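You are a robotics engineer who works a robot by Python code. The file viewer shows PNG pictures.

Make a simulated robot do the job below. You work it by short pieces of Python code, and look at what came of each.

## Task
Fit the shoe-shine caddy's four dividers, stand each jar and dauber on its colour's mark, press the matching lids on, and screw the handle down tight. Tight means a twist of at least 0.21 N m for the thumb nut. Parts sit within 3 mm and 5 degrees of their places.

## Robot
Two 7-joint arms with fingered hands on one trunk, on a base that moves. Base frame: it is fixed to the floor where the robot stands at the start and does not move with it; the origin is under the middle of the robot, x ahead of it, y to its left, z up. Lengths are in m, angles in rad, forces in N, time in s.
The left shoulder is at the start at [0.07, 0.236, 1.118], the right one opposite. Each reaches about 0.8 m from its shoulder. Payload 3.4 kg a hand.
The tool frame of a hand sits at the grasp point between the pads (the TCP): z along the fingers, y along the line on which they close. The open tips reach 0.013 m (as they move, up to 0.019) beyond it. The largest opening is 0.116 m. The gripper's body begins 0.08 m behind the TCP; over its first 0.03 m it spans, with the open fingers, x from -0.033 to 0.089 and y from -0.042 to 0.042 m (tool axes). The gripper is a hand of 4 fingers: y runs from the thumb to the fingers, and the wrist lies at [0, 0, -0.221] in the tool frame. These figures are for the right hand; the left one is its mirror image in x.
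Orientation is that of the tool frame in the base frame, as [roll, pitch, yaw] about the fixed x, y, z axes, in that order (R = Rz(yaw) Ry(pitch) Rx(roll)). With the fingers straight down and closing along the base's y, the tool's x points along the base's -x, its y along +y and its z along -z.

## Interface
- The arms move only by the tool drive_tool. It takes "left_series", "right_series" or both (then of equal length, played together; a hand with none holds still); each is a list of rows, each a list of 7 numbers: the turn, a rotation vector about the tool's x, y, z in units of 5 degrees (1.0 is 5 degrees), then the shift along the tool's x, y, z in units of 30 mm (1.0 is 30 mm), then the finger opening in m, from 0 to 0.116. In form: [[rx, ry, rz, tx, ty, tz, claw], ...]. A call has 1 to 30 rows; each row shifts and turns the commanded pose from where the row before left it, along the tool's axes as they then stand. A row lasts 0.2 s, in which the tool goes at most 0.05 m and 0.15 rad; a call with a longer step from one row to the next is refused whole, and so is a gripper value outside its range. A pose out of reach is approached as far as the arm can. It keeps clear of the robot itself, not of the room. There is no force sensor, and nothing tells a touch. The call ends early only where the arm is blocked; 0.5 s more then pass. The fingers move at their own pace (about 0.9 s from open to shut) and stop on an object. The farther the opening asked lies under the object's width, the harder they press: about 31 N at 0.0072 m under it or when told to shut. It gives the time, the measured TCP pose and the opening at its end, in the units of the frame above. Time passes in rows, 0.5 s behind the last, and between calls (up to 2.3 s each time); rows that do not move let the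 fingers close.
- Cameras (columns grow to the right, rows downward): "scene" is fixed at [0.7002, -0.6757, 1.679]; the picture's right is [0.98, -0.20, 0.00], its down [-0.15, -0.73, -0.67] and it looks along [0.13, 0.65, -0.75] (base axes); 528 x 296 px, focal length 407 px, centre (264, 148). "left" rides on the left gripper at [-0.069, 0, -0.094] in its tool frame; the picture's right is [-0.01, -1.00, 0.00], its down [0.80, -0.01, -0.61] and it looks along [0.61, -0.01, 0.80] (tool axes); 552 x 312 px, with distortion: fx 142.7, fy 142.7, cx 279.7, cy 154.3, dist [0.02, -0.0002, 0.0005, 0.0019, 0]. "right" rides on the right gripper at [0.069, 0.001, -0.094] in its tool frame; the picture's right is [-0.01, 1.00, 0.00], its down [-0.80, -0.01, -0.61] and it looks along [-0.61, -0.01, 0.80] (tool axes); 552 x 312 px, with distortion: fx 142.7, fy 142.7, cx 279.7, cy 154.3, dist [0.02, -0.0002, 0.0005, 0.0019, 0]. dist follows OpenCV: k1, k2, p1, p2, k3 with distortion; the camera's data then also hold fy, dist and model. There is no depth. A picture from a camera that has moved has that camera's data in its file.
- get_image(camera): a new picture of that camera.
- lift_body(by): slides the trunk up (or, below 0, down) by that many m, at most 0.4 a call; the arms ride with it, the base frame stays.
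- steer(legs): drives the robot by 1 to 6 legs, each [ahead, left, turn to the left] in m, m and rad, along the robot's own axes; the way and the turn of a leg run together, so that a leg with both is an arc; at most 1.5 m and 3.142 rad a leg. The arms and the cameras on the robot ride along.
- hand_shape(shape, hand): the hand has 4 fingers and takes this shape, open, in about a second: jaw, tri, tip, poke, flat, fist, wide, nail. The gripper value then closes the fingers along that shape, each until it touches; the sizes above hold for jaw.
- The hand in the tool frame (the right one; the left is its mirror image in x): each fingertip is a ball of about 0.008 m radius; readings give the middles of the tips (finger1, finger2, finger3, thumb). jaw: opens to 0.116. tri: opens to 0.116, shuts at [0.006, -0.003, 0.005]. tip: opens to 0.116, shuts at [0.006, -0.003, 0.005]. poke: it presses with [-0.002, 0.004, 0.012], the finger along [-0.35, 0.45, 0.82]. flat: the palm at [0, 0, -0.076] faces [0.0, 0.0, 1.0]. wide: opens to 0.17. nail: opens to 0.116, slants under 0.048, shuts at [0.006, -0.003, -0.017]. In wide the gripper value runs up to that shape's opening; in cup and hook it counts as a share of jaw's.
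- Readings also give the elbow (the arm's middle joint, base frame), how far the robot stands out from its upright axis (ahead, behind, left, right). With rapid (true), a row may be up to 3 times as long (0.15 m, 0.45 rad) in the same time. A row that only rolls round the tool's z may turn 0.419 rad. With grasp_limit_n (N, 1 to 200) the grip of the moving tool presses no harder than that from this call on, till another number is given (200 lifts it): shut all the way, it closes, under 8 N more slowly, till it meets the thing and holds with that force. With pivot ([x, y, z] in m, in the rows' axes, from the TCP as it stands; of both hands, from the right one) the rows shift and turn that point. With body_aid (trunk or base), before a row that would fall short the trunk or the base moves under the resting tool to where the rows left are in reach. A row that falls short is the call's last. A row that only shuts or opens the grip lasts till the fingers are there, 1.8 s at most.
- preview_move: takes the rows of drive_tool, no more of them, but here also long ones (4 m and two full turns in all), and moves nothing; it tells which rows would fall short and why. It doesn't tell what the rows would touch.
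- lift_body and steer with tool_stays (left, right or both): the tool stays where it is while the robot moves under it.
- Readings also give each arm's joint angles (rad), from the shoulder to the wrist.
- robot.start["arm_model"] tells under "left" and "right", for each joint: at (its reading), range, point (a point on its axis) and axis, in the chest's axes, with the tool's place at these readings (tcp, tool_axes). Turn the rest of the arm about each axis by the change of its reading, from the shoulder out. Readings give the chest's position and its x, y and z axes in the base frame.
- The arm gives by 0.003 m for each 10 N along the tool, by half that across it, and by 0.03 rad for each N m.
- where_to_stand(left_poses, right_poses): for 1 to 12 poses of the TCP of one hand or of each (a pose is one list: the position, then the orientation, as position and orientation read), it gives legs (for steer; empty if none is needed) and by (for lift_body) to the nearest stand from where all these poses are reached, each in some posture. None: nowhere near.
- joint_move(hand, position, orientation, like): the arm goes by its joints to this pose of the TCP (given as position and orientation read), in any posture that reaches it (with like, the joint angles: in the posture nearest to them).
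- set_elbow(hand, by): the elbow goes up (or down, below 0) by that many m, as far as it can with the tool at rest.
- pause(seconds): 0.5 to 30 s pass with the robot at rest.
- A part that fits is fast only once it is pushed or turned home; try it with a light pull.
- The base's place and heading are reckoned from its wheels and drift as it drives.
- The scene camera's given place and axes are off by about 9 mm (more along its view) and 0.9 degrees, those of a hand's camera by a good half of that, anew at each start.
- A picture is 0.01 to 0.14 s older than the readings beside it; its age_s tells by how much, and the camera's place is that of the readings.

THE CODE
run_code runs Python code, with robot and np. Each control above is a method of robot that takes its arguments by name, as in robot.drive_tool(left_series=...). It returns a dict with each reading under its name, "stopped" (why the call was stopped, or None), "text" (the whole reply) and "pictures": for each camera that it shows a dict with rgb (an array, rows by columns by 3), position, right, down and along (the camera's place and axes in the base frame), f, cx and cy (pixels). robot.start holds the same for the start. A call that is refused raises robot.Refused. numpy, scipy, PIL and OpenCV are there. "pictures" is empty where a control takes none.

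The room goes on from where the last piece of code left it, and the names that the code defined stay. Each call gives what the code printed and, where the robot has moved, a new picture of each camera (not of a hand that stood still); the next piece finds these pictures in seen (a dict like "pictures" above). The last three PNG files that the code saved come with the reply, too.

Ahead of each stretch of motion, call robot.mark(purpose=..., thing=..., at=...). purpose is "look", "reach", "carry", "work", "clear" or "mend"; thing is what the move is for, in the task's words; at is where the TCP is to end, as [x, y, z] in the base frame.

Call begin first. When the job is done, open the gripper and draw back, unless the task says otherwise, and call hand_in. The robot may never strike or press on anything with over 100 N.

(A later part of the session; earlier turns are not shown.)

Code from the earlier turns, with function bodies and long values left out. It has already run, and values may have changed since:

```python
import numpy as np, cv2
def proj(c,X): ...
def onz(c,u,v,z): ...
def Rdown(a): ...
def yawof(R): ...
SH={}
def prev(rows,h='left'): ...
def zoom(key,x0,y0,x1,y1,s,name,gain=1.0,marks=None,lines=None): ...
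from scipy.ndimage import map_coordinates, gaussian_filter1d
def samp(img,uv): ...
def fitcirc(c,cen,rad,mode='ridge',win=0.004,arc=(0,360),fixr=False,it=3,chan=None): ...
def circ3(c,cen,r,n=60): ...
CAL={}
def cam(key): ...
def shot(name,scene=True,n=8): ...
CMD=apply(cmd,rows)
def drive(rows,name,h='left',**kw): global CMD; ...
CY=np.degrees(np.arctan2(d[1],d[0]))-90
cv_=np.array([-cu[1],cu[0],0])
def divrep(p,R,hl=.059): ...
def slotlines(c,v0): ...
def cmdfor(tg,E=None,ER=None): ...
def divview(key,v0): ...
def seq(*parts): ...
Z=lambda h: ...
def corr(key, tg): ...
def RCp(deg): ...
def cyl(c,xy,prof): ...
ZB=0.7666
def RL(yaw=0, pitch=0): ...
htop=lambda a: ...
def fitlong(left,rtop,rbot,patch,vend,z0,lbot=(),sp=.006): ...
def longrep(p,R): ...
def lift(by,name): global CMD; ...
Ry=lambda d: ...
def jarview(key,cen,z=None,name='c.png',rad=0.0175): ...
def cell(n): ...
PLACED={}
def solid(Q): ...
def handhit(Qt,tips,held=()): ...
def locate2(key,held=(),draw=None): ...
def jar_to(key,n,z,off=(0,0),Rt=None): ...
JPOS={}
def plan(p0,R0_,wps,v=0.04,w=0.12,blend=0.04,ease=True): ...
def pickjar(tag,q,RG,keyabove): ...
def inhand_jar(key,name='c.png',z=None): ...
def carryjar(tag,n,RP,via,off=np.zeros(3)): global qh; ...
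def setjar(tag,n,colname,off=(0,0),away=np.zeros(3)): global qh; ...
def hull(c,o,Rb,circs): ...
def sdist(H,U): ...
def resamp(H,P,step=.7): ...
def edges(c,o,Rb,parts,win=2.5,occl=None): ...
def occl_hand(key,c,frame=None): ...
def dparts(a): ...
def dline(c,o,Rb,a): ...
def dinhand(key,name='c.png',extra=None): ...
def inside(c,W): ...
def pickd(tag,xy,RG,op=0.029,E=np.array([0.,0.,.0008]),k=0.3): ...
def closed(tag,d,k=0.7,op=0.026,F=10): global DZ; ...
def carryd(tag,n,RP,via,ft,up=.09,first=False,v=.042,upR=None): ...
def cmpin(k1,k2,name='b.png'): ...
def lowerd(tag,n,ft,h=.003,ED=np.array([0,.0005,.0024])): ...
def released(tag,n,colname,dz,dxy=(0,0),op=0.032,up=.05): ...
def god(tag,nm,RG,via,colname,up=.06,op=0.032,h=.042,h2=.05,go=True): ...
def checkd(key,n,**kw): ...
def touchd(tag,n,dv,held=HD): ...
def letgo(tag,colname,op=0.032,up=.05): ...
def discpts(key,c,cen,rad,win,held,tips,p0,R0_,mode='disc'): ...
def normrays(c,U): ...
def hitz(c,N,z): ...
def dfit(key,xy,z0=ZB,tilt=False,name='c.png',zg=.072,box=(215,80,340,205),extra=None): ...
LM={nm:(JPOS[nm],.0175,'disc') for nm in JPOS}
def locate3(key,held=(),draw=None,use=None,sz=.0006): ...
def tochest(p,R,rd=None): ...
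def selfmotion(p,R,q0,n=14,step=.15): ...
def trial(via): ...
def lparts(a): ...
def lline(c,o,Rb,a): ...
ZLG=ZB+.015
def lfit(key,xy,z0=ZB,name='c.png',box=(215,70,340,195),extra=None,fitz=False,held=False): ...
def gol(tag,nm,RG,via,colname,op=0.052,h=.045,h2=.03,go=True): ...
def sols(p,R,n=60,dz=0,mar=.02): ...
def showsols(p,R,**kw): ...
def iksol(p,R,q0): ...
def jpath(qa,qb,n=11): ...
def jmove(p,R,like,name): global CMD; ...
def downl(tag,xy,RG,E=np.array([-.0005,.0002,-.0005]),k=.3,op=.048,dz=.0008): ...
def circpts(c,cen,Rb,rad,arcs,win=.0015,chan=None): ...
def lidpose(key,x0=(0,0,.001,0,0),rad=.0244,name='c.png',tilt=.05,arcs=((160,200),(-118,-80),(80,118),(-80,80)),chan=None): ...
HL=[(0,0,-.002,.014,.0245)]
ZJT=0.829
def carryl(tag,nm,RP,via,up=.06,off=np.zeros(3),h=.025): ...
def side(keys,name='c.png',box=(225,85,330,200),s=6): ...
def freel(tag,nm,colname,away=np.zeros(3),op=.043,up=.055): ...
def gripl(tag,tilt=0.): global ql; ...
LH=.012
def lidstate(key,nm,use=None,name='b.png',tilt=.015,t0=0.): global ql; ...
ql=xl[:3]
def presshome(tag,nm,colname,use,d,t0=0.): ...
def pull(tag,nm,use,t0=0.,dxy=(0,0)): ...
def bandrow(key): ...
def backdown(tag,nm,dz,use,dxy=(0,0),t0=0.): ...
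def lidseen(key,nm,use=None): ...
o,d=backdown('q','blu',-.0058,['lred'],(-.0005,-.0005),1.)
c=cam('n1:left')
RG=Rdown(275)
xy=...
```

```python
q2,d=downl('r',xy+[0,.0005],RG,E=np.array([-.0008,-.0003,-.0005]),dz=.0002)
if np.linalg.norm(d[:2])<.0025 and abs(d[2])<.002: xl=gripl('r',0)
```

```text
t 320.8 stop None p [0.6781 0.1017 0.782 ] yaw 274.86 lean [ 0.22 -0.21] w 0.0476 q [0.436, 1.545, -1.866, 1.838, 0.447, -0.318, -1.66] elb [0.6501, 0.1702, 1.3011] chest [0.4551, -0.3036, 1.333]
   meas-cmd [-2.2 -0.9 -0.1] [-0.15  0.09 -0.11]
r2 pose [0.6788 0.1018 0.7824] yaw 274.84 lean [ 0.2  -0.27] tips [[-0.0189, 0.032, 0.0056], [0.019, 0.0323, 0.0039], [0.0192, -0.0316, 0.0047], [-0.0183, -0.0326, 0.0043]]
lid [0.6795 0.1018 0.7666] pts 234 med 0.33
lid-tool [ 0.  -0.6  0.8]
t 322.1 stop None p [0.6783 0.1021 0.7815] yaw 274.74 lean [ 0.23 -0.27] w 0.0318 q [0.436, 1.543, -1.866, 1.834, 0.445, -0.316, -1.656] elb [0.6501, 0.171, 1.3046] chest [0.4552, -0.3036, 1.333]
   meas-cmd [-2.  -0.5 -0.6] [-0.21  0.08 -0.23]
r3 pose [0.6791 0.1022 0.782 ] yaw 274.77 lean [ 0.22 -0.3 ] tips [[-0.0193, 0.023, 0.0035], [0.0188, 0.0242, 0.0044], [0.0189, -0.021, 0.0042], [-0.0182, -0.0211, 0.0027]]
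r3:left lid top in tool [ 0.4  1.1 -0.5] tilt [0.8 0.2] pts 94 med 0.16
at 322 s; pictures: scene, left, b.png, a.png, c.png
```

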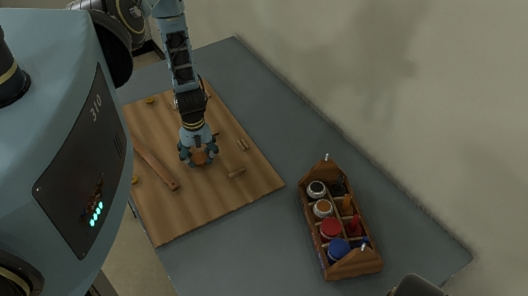

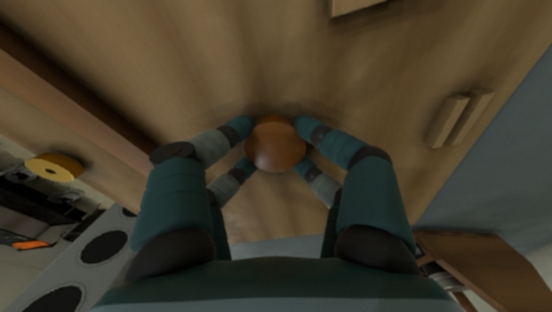

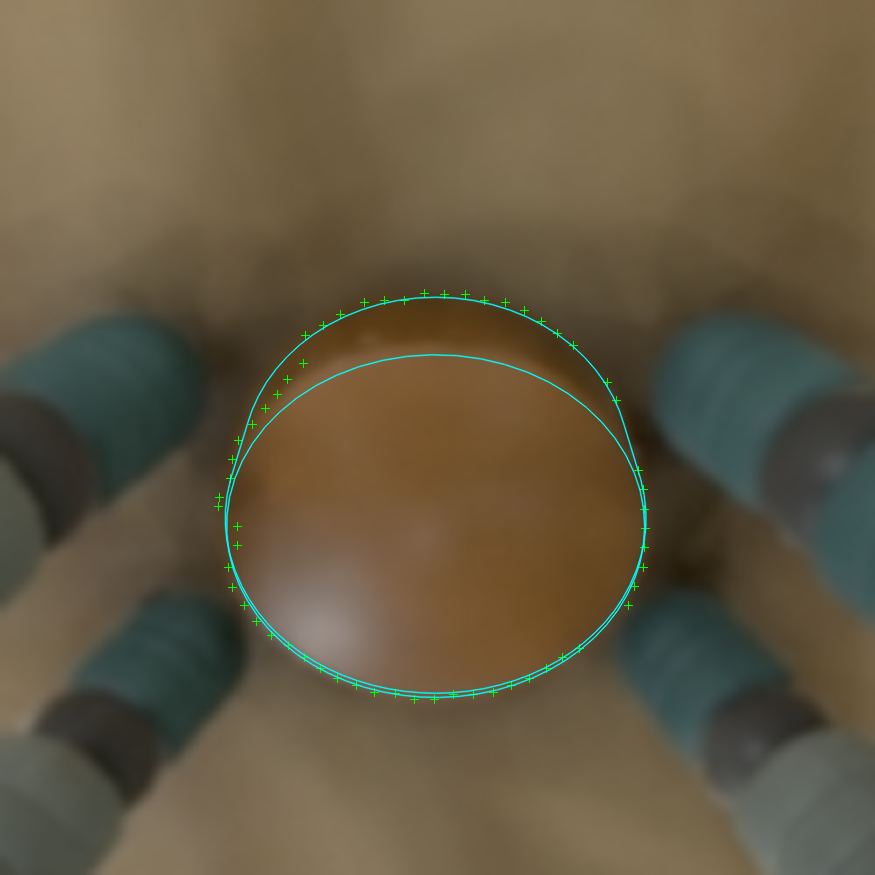

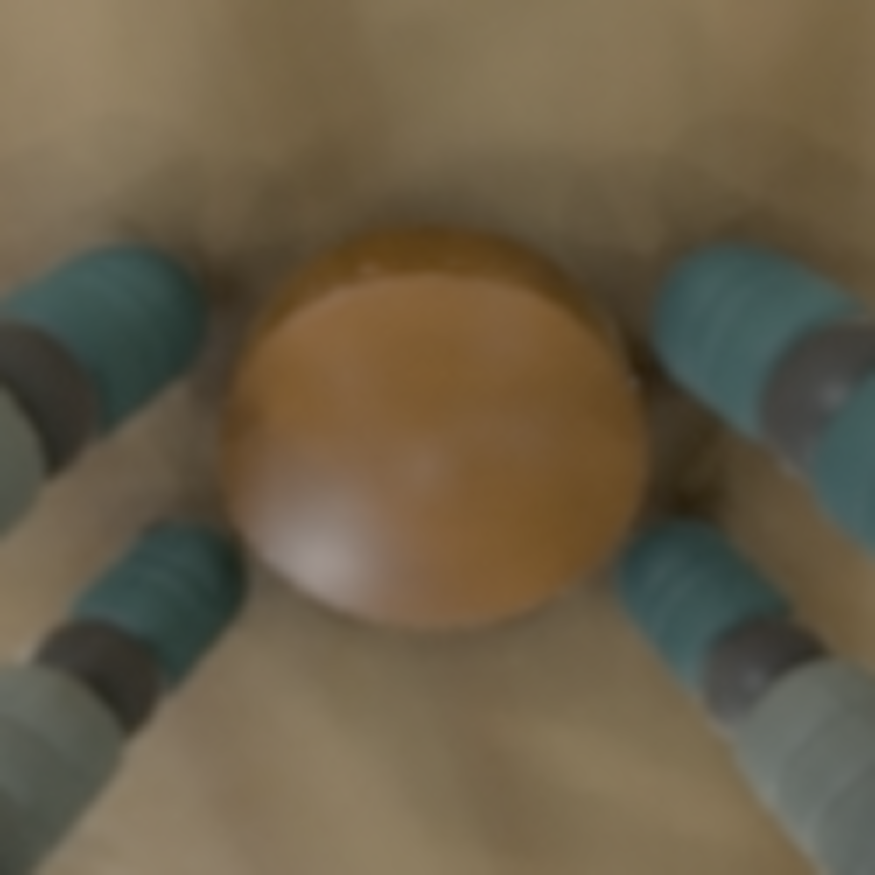

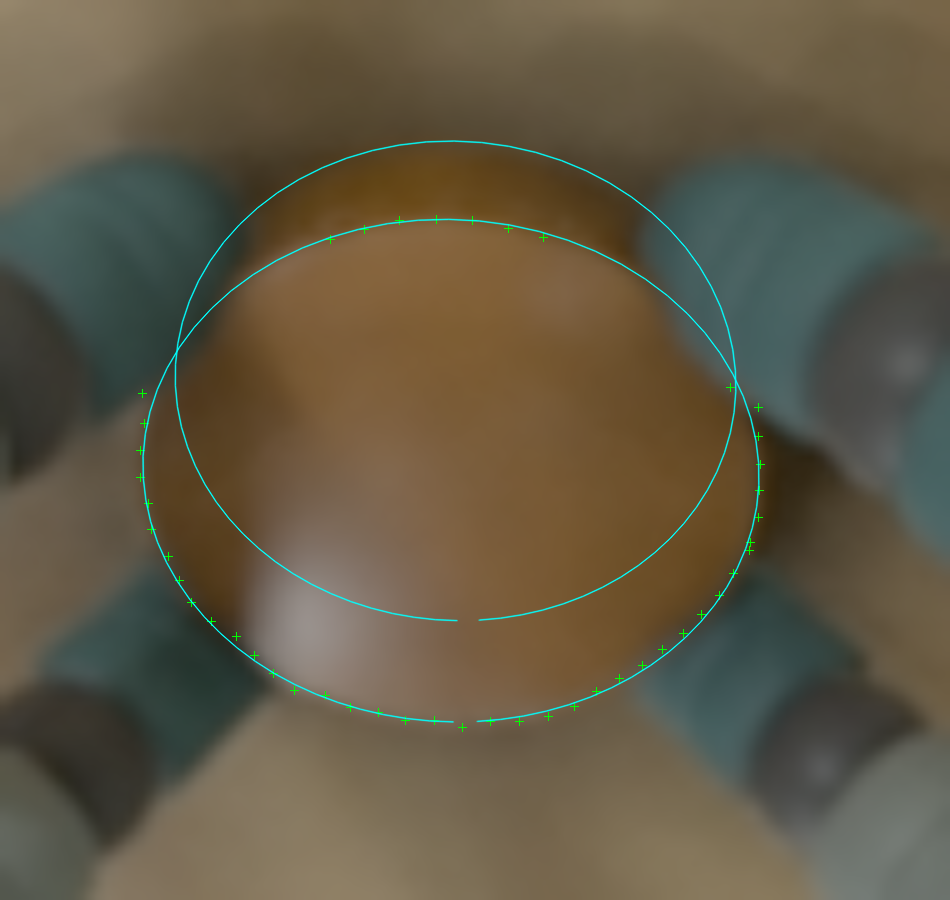

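```python
robot.mark(purpose='carry',thing='brown lid',at=np.r_[JPOS['br'][:2],.828].tolist())
RP=Rdown(CY+270); ql=ql+[-.0003,-.0004,-.0015]
if carryl('r','br',RP,[(np.array([0.78,-0.04,0.885]),Rdown(273)),(np.array([0.88,-0.15,0.912]),RP)],h=.03):
    LM.pop('br'); p,R=locate3('r4:left',HL,'a.png',sz=.0004); xl=lidpose('r4:left',np.r_[ql,0,0],name='b.png',tilt=.02); print((p-CMD[0])*1000,'lid-jar',np.round((p+R@xl[:3]-np.r_[JPOS['br'][:2],ZJT])*1000,1))
    c=cam('r4:left'); zoom('r4:left',245,90,310,130,11,'c.png',1.6,lines=[circ3(c,JPOS['br'],.0175),circ3(c,np.r_[JPOS['br'][:2],.8135],.024)])
```

```text
16
preview: every row is in reach
left fingertips at the last pose, as now bent (base frame): [[0.942, -0.138, 0.864], [0.941, -0.176, 0.864], [0.986, -0.177, 0.864], [0.986, -0.139, 0.865]]
t 326.5 stop None p [ 0.9646 -0.1576  0.8692] yaw 269.99 lean [ 0.03 -0.4 ] w 0.0305 q [0.883, 0.853, -1.403, 1.501, 1.134, -1.183, -2.203] elb [0.7777, 0.049, 1.2159] chest [0.4559, -0.3049, 1.3391]
   meas-cmd [-0.6 -0.5  1.2] [-0.4  -0.03  0.23]
r4 pose [ 0.965  -0.1577  0.8691] yaw 269.99 lean [ 0.07 -0.35] tips [[-0.0193, 0.023, 0.0035], [0.0188, 0.0231, 0.0044], [0.0189, -0.021, 0.0042], [-0.0196, -0.0209, 0.0037]]
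locate3 [-0.26 -1.36 -0.28] [-0.   -0.02 -0.01] {'blk': 90, 'lred': 31, 'lblu': 90} med 0.17
r4:left lid top in tool [ 0.5  0.6 -0.6] tilt [-0.1  0.6] pts 94 med 0.2
[-0.4914 -1.9524  0.8255] lid-jar [-0.4 -2.4 40.4]
at 326 s; pictures: scene, left, a.png, b.png, c.png
```

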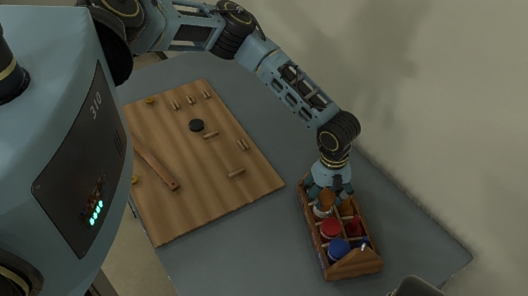

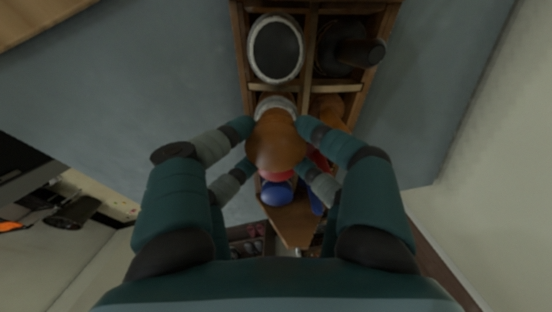

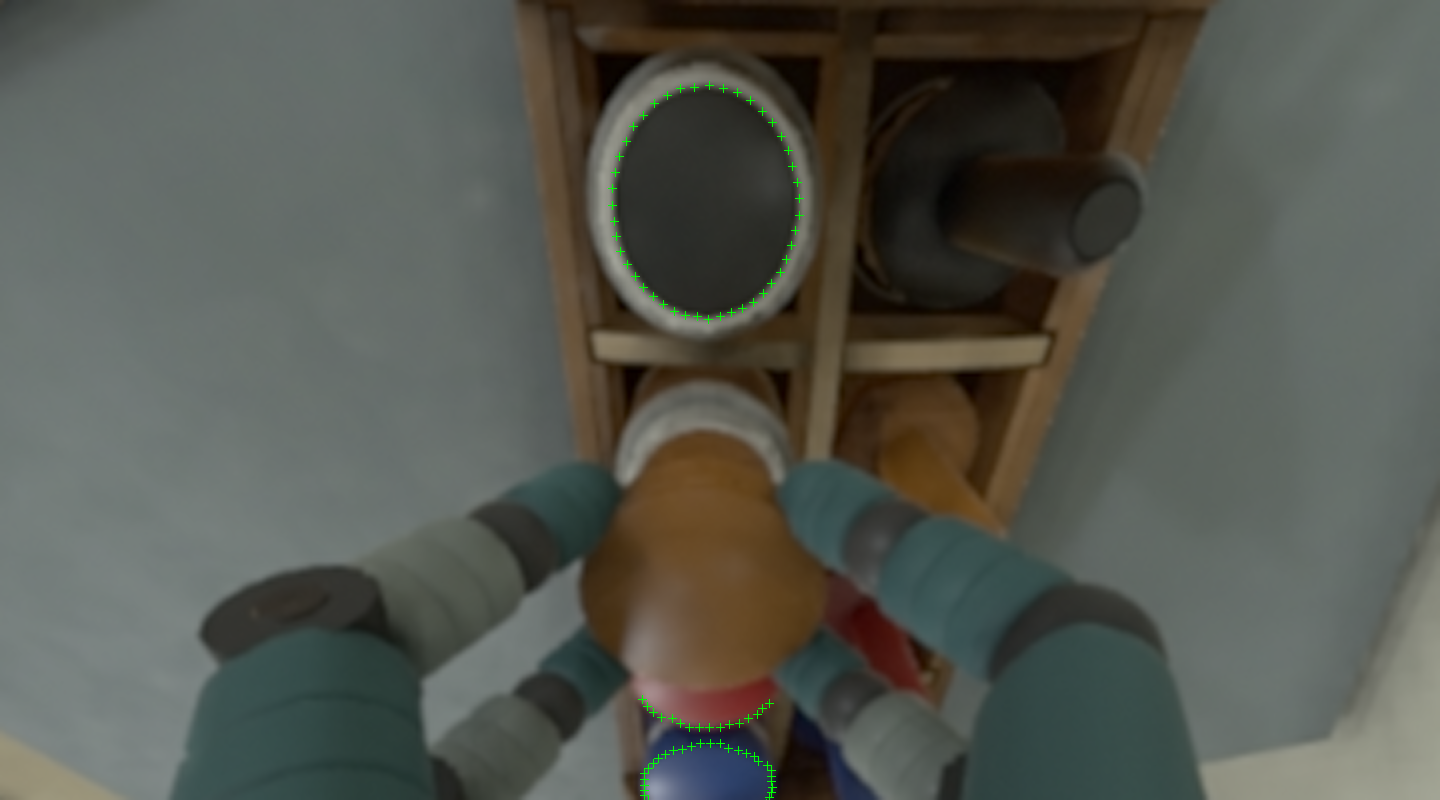

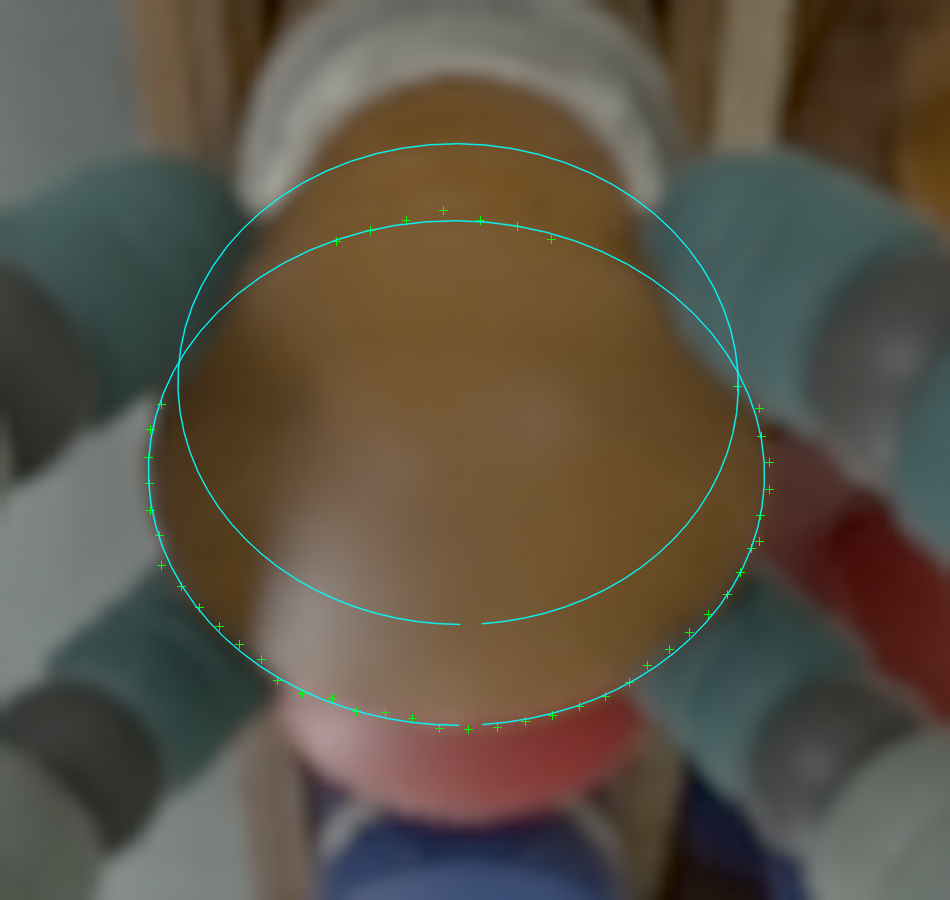

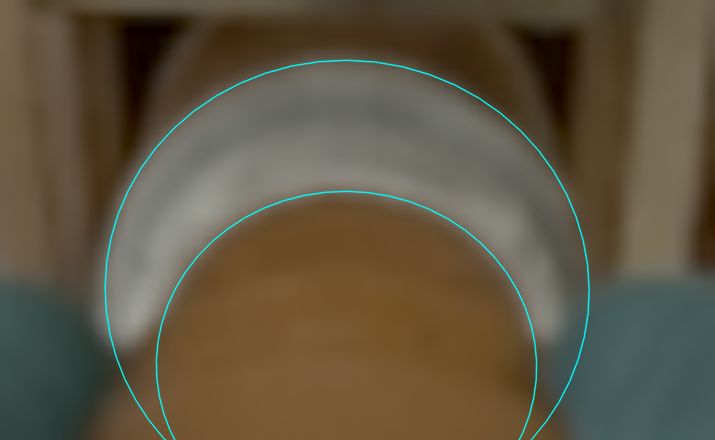

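```python
def overl(tag,nm,use,t0=0.,EM=np.array([0,-.0004,.0005]),k=.4,bias=(0,0)):
    p,R=CAL['tp'][tag+'4:left']; e=p-CMD[0]
    t=np.r_[JPOS[nm][:2]+bias,ZJT+LH+.002]-R@ql-(k*e+(1-k)*EM)
    r=drive(seq(([(t,CMD[1])],0.0,dict(v=.01))),tag+'5'); shot(tag+'5',False,6); o=lidstate(tag+'5:left',nm,use,t0=t0)
    c=cam(tag+'5:left'); zoom(tag+'5:left',245,90,310,130,11,'c.png',1.6,lines=[circ3(c,np.r_[JPOS[nm][:2],.8135],.024)]); return o
ql=xl[:3]; p,R,d=overl('r','br',None,bias=(0,-.0002))
```

```text
t 327.8 stop None p [ 0.965  -0.1571  0.8428] yaw 269.99 lean [ 0.03 -0.4 ] w 0.0305 q [0.874, 0.819, -1.449, 1.424, 1.136, -1.117, -2.22] elb [0.7782, 0.0436, 1.2065] chest [0.4559, -0.3051, 1.3386]
   meas-cmd [-0.3 -1.2  1.1] [-0.4  -0.03  0.23]
r5 pose [ 0.9646 -0.1564  0.8432] yaw 269.96 lean [ 0.05 -0.38] tips [[-0.0193, 0.023, 0.0035], [0.0188, 0.0231, 0.0044], [0.0189, -0.021, 0.0042], [-0.0196, -0.0209, 0.0037]]
locate3 [-0.53 -0.38 -0.3 ] [ 0.06 -0.03  0.09] {'blk': 90, 'lred': 59, 'lblu': 90} med 0.19
r5:left lid top in tool [ 0.5  0.7 -0.5] tilt [-0.4  0.7] pts 94 med 0.16
tool-cmd [-1.2 -0.9  1.1] lid top - jar top [-1.1 -0.1 14.4]
at 328 s; pictures: scene, left, b.png, c.png
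```

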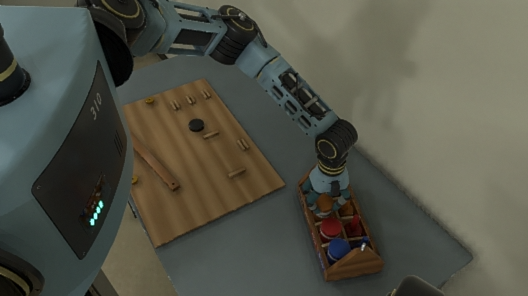

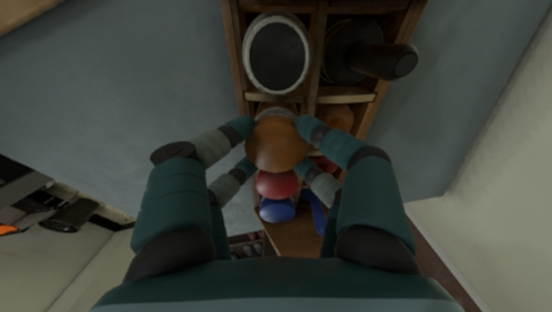

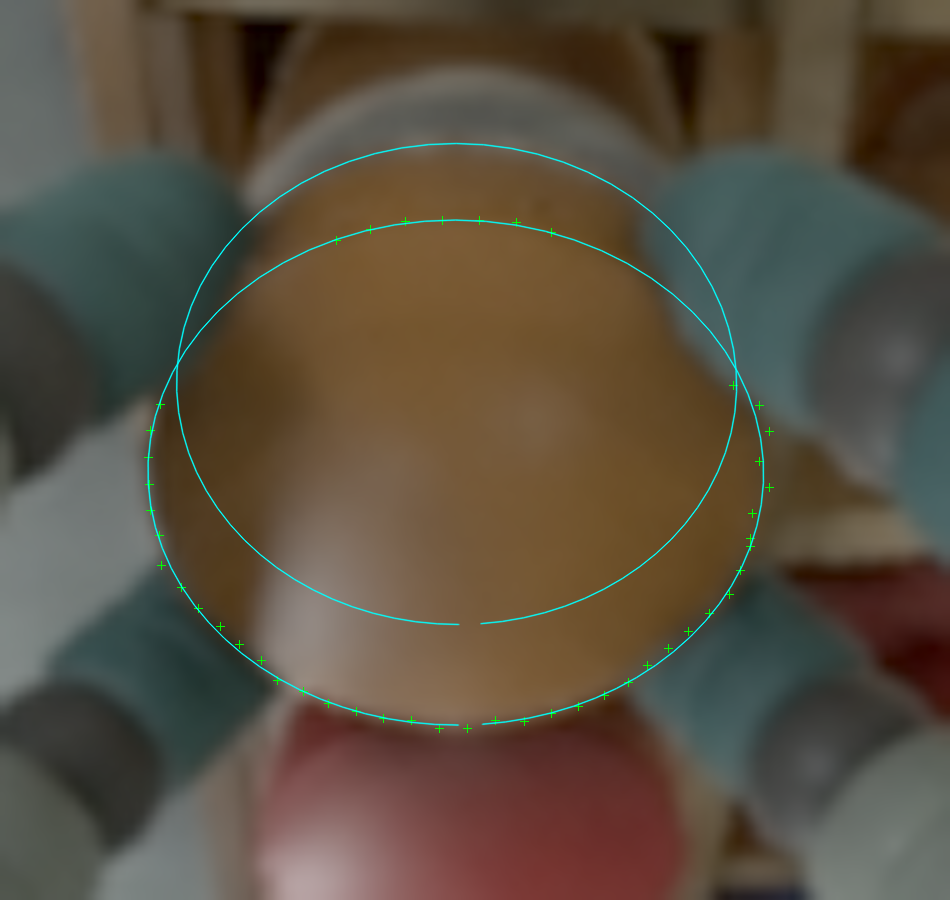

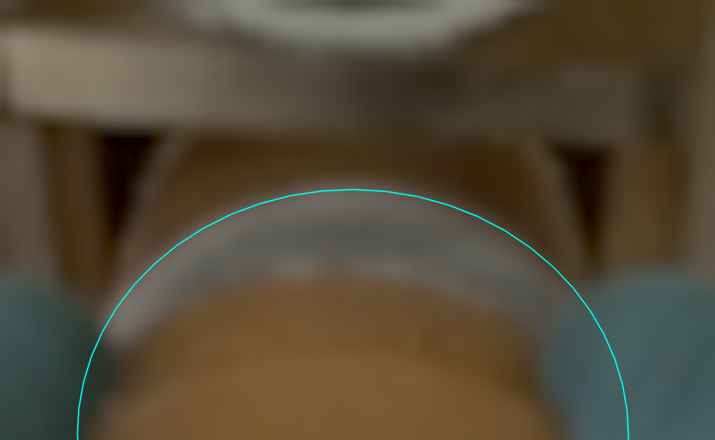

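```python
def onto(tag,nm,colname,use,d,t0=0.):
    c1=CMD[0]+np.r_[-.6*d[:2],-.002]
    r=drive(seq(([(c1,CMD[1]),(c1+Z(.008-d[2]),CMD[1])],0.0,dict(v=.003,ease=False,blend=.0005))),tag+'6'); shot(tag+'6',False,5); p,R,d=lidstate(tag+'6:left',nm,use,t0=t0)
    if not((p-CMD[0])[2]<.003 and d[2]<.0095 and np.linalg.norm(d[:2])<.002): print('CHECK'); return p,R,d
    p,R,d=presshome(tag,nm,colname,use,d,t0)
    if d[2]>.003: print('CHECK height'); return p,R,d
    o=pull(tag,nm,use,t0)
    for k in('6','9','10'):
        key=tag+k; c=cam(key+':left'); dv=-CAL['tp'][key+':left'][1][:,0]*[1,1,0]; print(key,'band rows',bandrow(key),'if jar stands:',np.round(proj(c,np.r_[JPOS[nm][:2],.8135]+.024*dv)[0,1],2))
    return o
p,R,d=onto('r','br','brown',None,d)
```

```text
t 328.9 stop None p [ 0.9666 -0.1573  0.8351] yaw 269.99 lean [ 0.09 -0.11] w 0.0305 q [0.866, 0.798, -1.45, 1.384, 1.136, -1.105, -2.238] elb [0.7781, 0.0399, 1.2039] chest [0.4543, -0.3069, 1.3383]
   meas-cmd [ 0.6 -1.5  1.8] [-0.11 -0.09  0.23]
r6 pose [ 0.9667 -0.1568  0.8355] yaw 269.92 lean [ 0.09 -0.16] tips [[-0.0193, 0.023, 0.0035], [0.0188, 0.0231, 0.0044], [0.0189, -0.021, 0.0042], [-0.0196, -0.0209, 0.0037]]
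locate3 [-1.26 -0.19  0.13] [-0.08 -0.03 -0.04] {'blk': 90, 'lred': 90, 'lblu': 90} med 0.21
r6:left lid top in tool [ 0.4  0.6 -1.2] tilt [-0.4  1.7] pts 94 med 0.17
tool-cmd [-0.5 -1.2  2.3] lid top - jar top [ 0.4 -0.2  7.8]
t 330.6 stop None p [ 0.9641 -0.1563  0.8283] yaw 269.93 lean [0.26 0.11] w 0.0313 q [0.855, 0.773, -1.452, 1.34, 1.131, -1.087, -2.25] elb [0.7784, 0.0359, 1.201] chest [0.4498, -0.3062, 1.3379]
   meas-cmd [-1.7 -0.6  9. ] [ 0.11 -0.26  0.18]
r9 pose [ 0.9651 -0.1557  0.8285] yaw 269.94 lean [0.27 0.07] tips [[-0.0193, 0.023, 0.0035], [0.0187, 0.022, 0.0033], [0.0189, -0.021, 0.0042], [-0.0196, -0.0209, 0.0037]]
locate3 [ 0.75 -0.53 -0.87] [-0.02 -0.02  0.  ] {'blk': 90, 'lred': 90, 'lblu': 90} med 0.18
r9:left lid top in tool [-1.2  0.4 -2.2] tilt [-0.3  3.8] pts 94 med 0.17
tool-cmd [ 0.  -0.6  8.3] lid top - jar top [0.8 2.1 0.9]
t 331.8 stop None p [ 0.9651 -0.1566  0.8328] yaw 269.99 lean [0.02 0.29] w 0.0313 q [0.86, 0.792, -1.45, 1.381, 1.126, -1.103, -2.231] elb [0.778, 0.0363, 1.2005] chest [0.4565, -0.305, 1.3389]
   meas-cmd [-0.7 -0.9  0.5] [ 0.29 -0.02  0.23]
r10 pose [ 0.9649 -0.1563  0.8331] yaw 269.95 lean [0.1  0.21] tips [[-0.0193, 0.023, 0.0035], [0.0185, 0.0222, 0.0036], [0.0189, -0.021, 0.0042], [-0.0196, -0.0209, 0.0037]]
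locate3 [ 0.22  0.08 -0.88] [-0.05 -0.03 -0.02] {'blk': 90, 'lred': 90, 'lblu': 89} med 0.2
r10:left lid top in tool [-1.2  0.3 -1.4] tilt [-0.7  4. ] pts 94 med 0.19
tool-cmd [-0.7 -0.5 -0.1] lid top - jar top [0.3 2.1 4.6]
r6 band rows (np.float64(109.4), np.float64(112.2)) if jar stands: 110.14
r9 band rows (np.float64(112.2), np.float64(115.2)) if jar stands: 114.95
r10 band rows (np.float64(111.9), np.float64(115.0)) if jar stands: 112.74
at 332 s; pictures: scene, left, b.png, c.png
```

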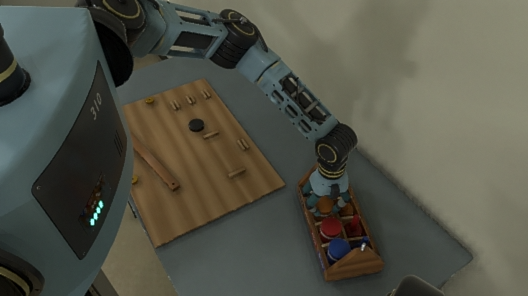

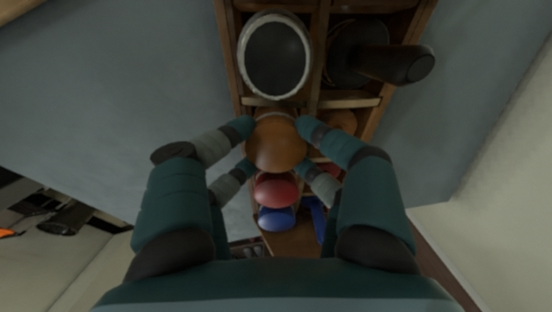

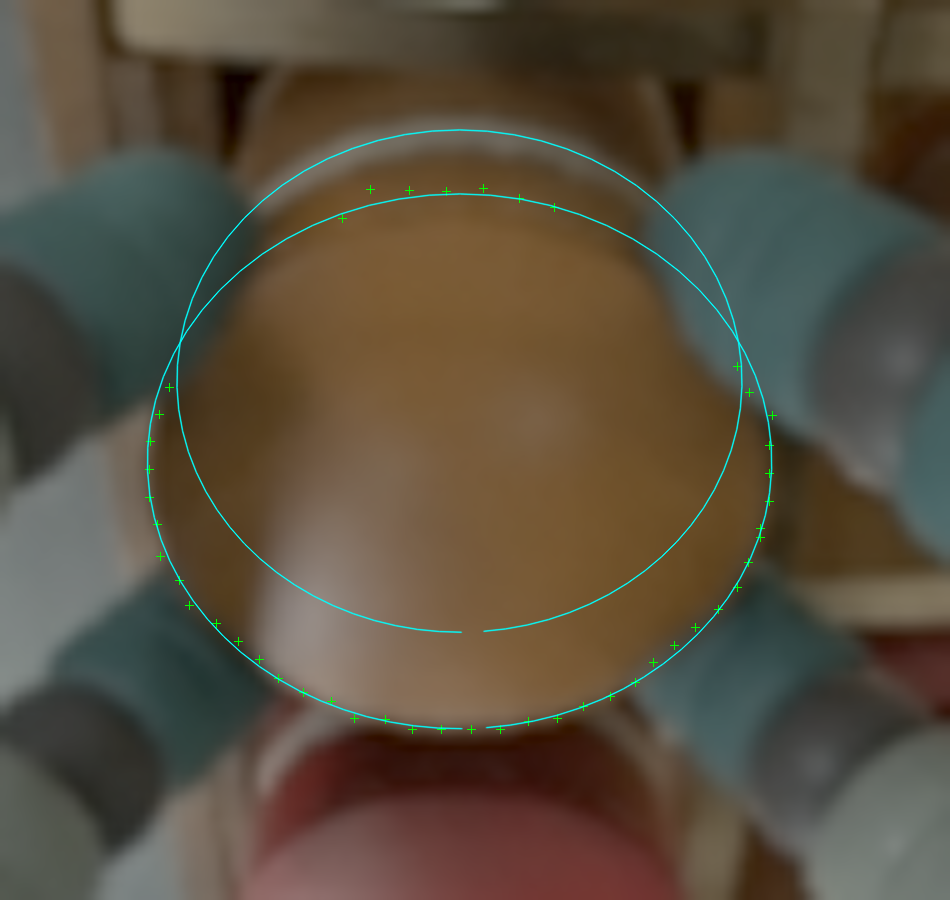

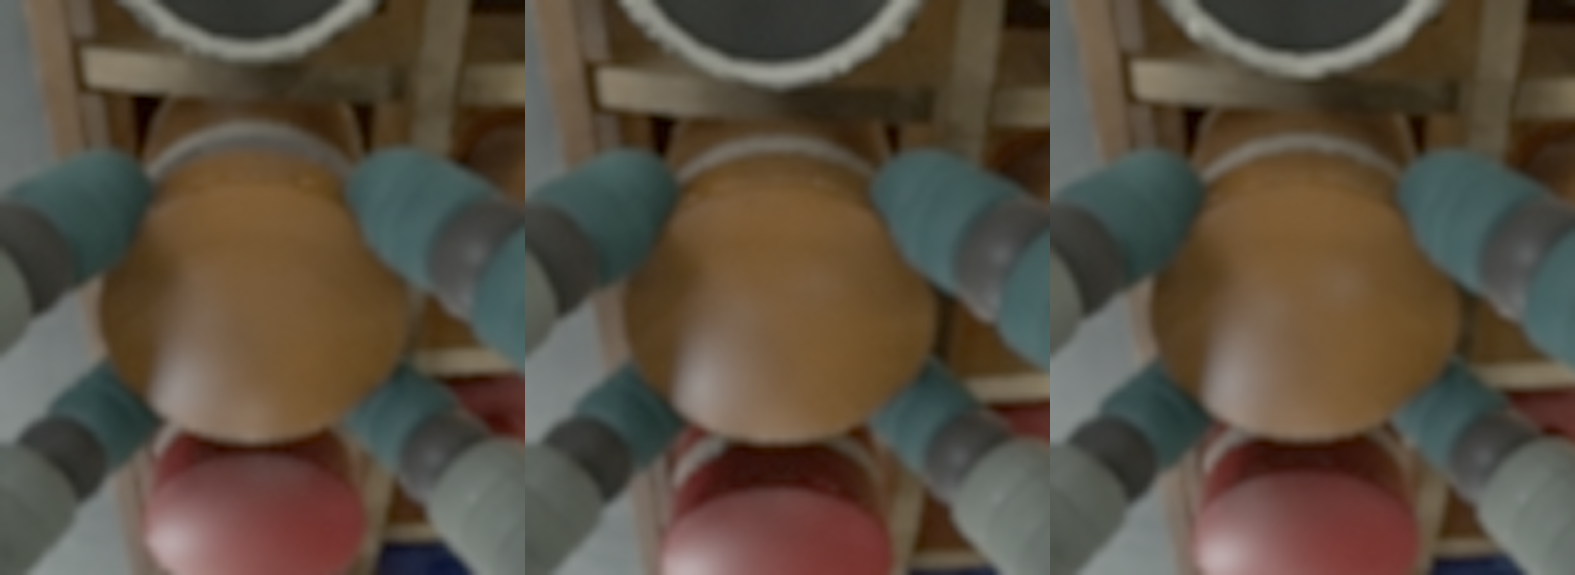

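```python
def lidstate(key,nm,use=None,name='b.png',tilt=.004,t0=0.):
    global ql
    p,R=locate3(key,HL,use=use,sz=.0004); xl=lidpose(key,np.r_[ql,0,-np.radians(t0)],name=name,tilt=tilt,arcs=((-112,112),)); ql=xl[:3]; d=p+R@ql-np.r_[JPOS[nm][:2],ZJT]
    print('tool-cmd',np.round((p-CMD[0])*1000,1),'lid top - jar top',np.round(d*1000,1)); return p,R,d
ql=np.array([.0003,.0004,-.0012]); p,R,d=lidstate('r10:left','br')
o,d=backdown('r','br',-.0035,None,(0,-.0008))
if np.linalg.norm(o)<.0017 and d[2]<.0025:
    freel('r','br','brown'); lidseen('r12:left','br')
    print('black disc',fitcirc(cam('r12:left'),JPOS['blk'],.0175,'edge',win=.002,chan=(1,1,1)))
```

```text
locate3 [ 0.22  0.08 -0.88] [-0.05 -0.03 -0.02] {'blk': 90, 'lred': 90, 'lblu': 89} med 0.2
r10:left lid top in tool [ 0.2  0.4 -1.5] tilt [-0.   0.2] pts 75 med 0.18
tool-cmd [-0.7 -0.5 -0.1] lid top - jar top [0.2 0.7 4.7]
t 332.5 stop None p [ 0.9651 -0.1565  0.8277] yaw 269.99 lean [0.02 0.29] w 0.0313 q [0.855, 0.782, -1.45, 1.365, 1.126, -1.096, -2.236] elb [0.7767, 0.0349, 1.2019] chest [0.4566, -0.305, 1.339]
   meas-cmd [-0.7  0.  -1.1] [ 0.29 -0.02  0.23]
r11 pose [ 0.9651 -0.1557  0.8281] yaw 269.97 lean [0.06 0.22] tips [[-0.0193, 0.023, 0.0035], [0.0185, 0.0222, 0.0036], [0.0189, -0.021, 0.0042], [-0.0196, -0.0209, 0.0037]]
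locate3 [ 0.33 -1.33  0.46] [-0.1  -0.02 -0.06] {'blk': 90, 'lred': 90, 'lblu': 90} med 0.21
r11:left lid top in tool [ 0.1  0.4 -1.6] tilt [-0.   0.2] pts 75 med 0.18
tool-cmd [-0.3 -0.5 -0.3] lid top - jar top [0.6 0.  1.2]
off mark [0.5 0.5]
t 334.7 stop None p [ 0.9662 -0.1576  0.8839] yaw 269.99 lean [0.09 0.17] w 0.0429 q [0.918, 0.881, -1.412, 1.546, 1.148, -1.215, -2.185] elb [0.7779, 0.0551, 1.2208] chest [0.4565, -0.3049, 1.339]
   meas-cmd [ 0.4 -1.1  0.1] [ 0.17 -0.09  0.23]
r12 pose [ 0.9658 -0.1571  0.8839] yaw 269.96 lean [0.12 0.13] tips [[-0.019, 0.0291, 0.0042], [0.0184, 0.0291, 0.0054], [0.0189, -0.0287, 0.0037], [-0.0184, -0.03, 0.0051]]
locate3 [-0.31 -0.59 -0.02] [-0.03 -0.01  0.04] {'blk': 90, 'lred': 75, 'lblu': 90} med 0.17
br lid at [ 0.965  -0.1564  0.8305] 0.0242 0.00016 44 off mark [0.4 1.3]
black disc (array([ 0.9645, -0.0988,  0.8283]), np.float64(0.017468567806148264), 6.601933449949804e-05, 72)
at 335 s; pictures: scene, left, b.png, c.png
```

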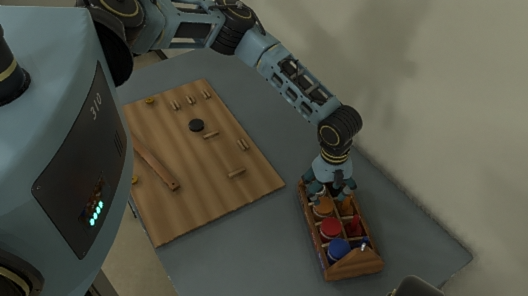

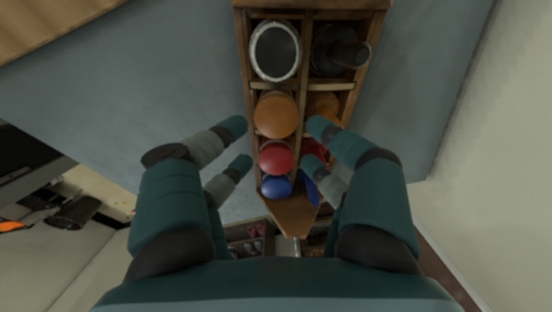

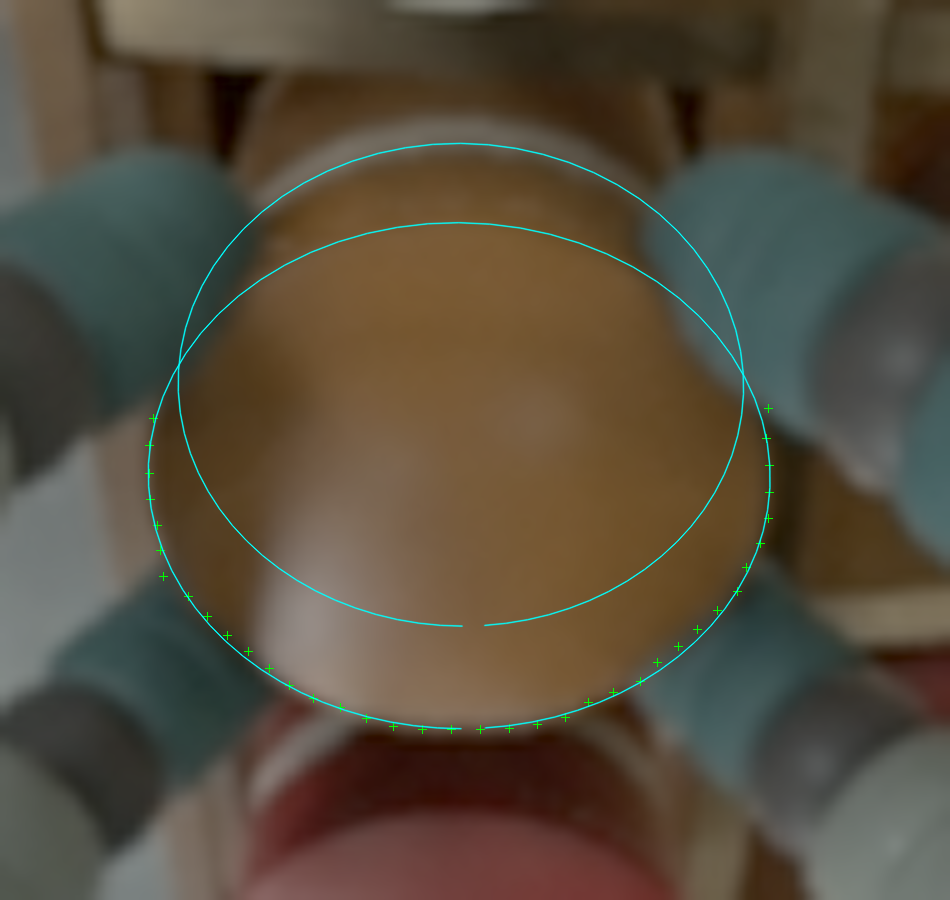

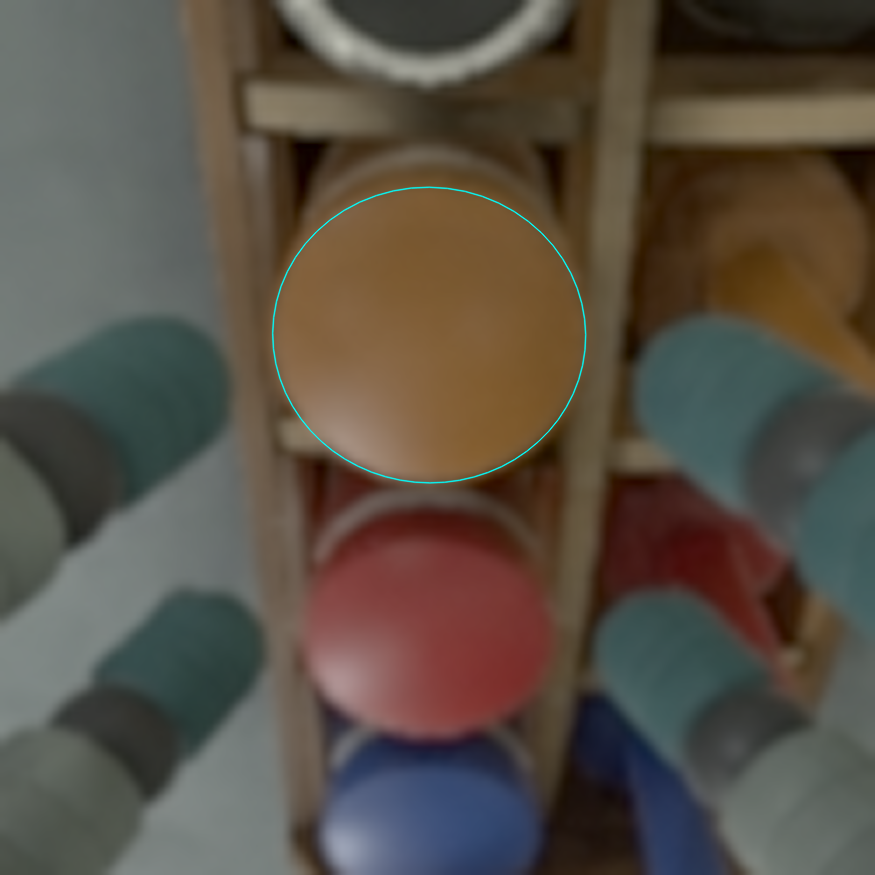

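```python
RG=Rdown(345)@Ry(1.5)
xy=gol('s','blk',RG,[(np.array([0.91,-0.13,0.92]),Rdown(280)),(np.array([0.76,0.14,0.89]),Rdown(328)@Ry(1))],'black',h=.042,h2=.02)
```

```text
16
preview: every row is in reach
left fingertips at the last pose, as now bent (base frame): [[0.657, 0.218, 0.82], [0.694, 0.208, 0.82], [0.709, 0.264, 0.821], [0.673, 0.275, 0.819]]
t 338.9 stop None p [0.6824 0.2421 0.8258] yaw 344.70 lean [ 1.14 -0.41] w 0.0511 q [0.843, 1.74, -2.243, 1.543, 2.321, -0.213, -2.461] elb [0.6138, 0.1803, 1.3384] chest [0.4545, -0.3049, 1.3352]
   meas-cmd [-0.9  0.1  1.4] [-0.11  0.01 -0.1 ]
s1 pose [0.6828 0.2422 0.8252] yaw 344.72 lean [ 1.15 -0.41] tips [[-0.0184, 0.0341, 0.0045], [0.0194, 0.0334, 0.0053], [0.019, -0.034, 0.0052], [-0.0179, -0.0345, 0.0042]]
lid [0.6836 0.2411 0.7666] pts 211 med 0.19
at 339 s; pictures: scene, left, c.png
```

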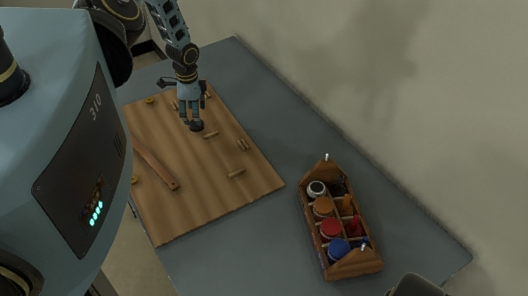

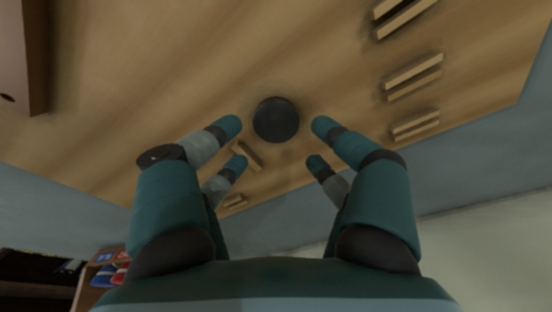

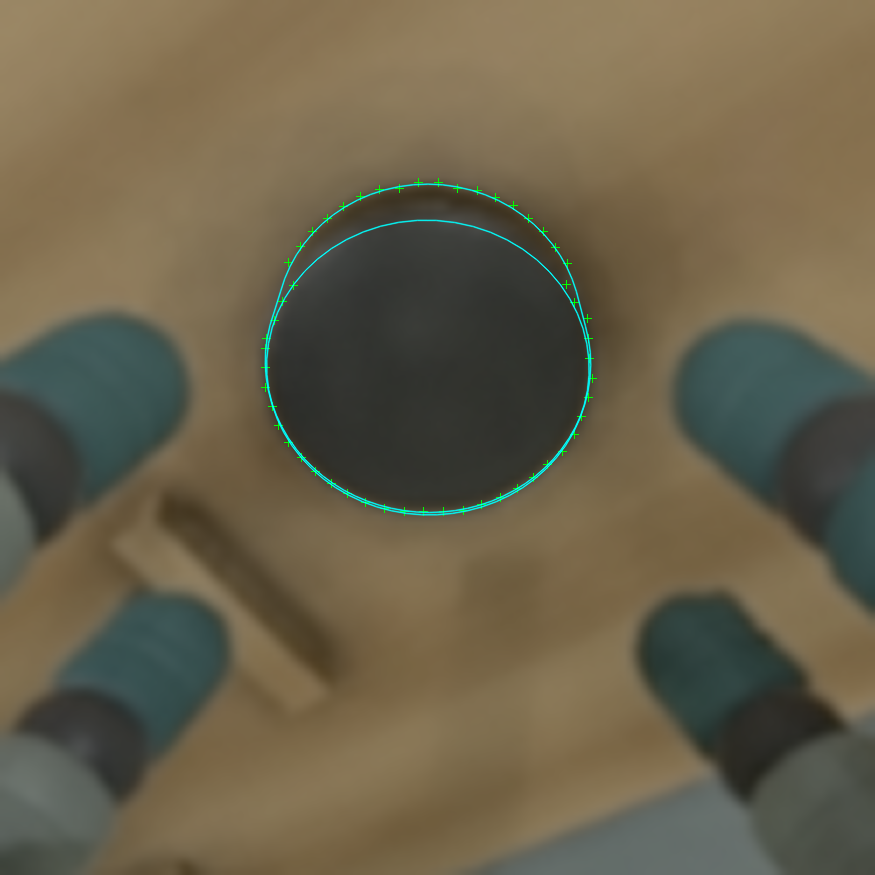

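```python
RP=Rdown(CY+90)@Ry(1.5); g=np.r_[xy,ZLG]
rows=seq(([(g,RG)],.048,dict(v=.02)),([(g+Z(.06),RG),(np.array([0.80,0.05,0.885]),Rdown(30)@Ry(1.5)),(np.array([0.885,-0.11,0.92]),Rdown(75)@Ry(1.5)),(np.r_[JPOS['blk'][:2]+[0,-.006],.92],RP),(np.r_[JPOS['blk'][:2],.83],RP)],0.048,dict(v=.042,w=.14,blend=.03))); print(len(rows)); r=prev(rows)
if 'every row' in r['text']:
    q2,d=downl('s',xy,RG,E=np.array([-.0008,-.0003,0]),dz=.0002)
    if np.linalg.norm(d[:2])<.0025 and abs(d[2])<.002: xl=gripl('s',1.5)
```

```text
24
preview: left hand would fall short: row 3, 4 (row 3: joint 3, 5 at its end (1 is at the shoulder); short by 0.008 m and 0.0 rad; another posture of the arm reaches the last pose; with body_aid the robot looks for a place from which the rows are in reach)
left fingertips at the last pose, as now bent (base frame): [[0.998, -0.118, 0.825], [0.998, -0.08, 0.826], [0.93, -0.08, 0.826], [0.93, -0.117, 0.825]]
at 339 s; pictures: scene
```

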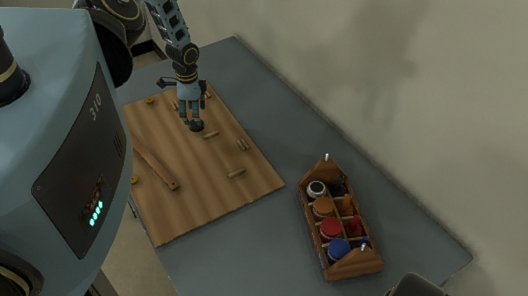

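```python
robot.mark(purpose='reach',thing='black lid',at=g.tolist())
r=lift(-0.037,'s1b'); p,R=shot('s1b',False,5); q2=lfit('s1b:left',xy,name='b.png')[:2]; d=R.T@(np.r_[q2,ZLG]-p); print('lid-tool',np.round(d*1000,1))
```

```text
t 339.9 stop None p [0.6817 0.2422 0.7877] yaw 344.70 lean [ 1.12 -0.46] w 0.0511 q [0.867, 1.74, -2.265, 1.539, 2.313, -0.215, -2.454] elb [0.6177, 0.1775, 1.3003] chest [0.454, -0.3048, 1.3006]
   meas-cmd [-1.6  0.2  0.3]
s1b pose [0.6819 0.2417 0.7882] yaw 344.71 lean [ 1.08 -0.5 ] tips [[-0.0184, 0.0341, 0.0045], [0.0194, 0.0334, 0.0053], [0.019, -0.034, 0.0052], [-0.0179, -0.0345, 0.0042]]
lid [0.6829 0.2407 0.7666] pts 238 med 0.23
lid-tool [1.1 0.6 6.7]
at 340 s; pictures: scene, right, left, b.png
```

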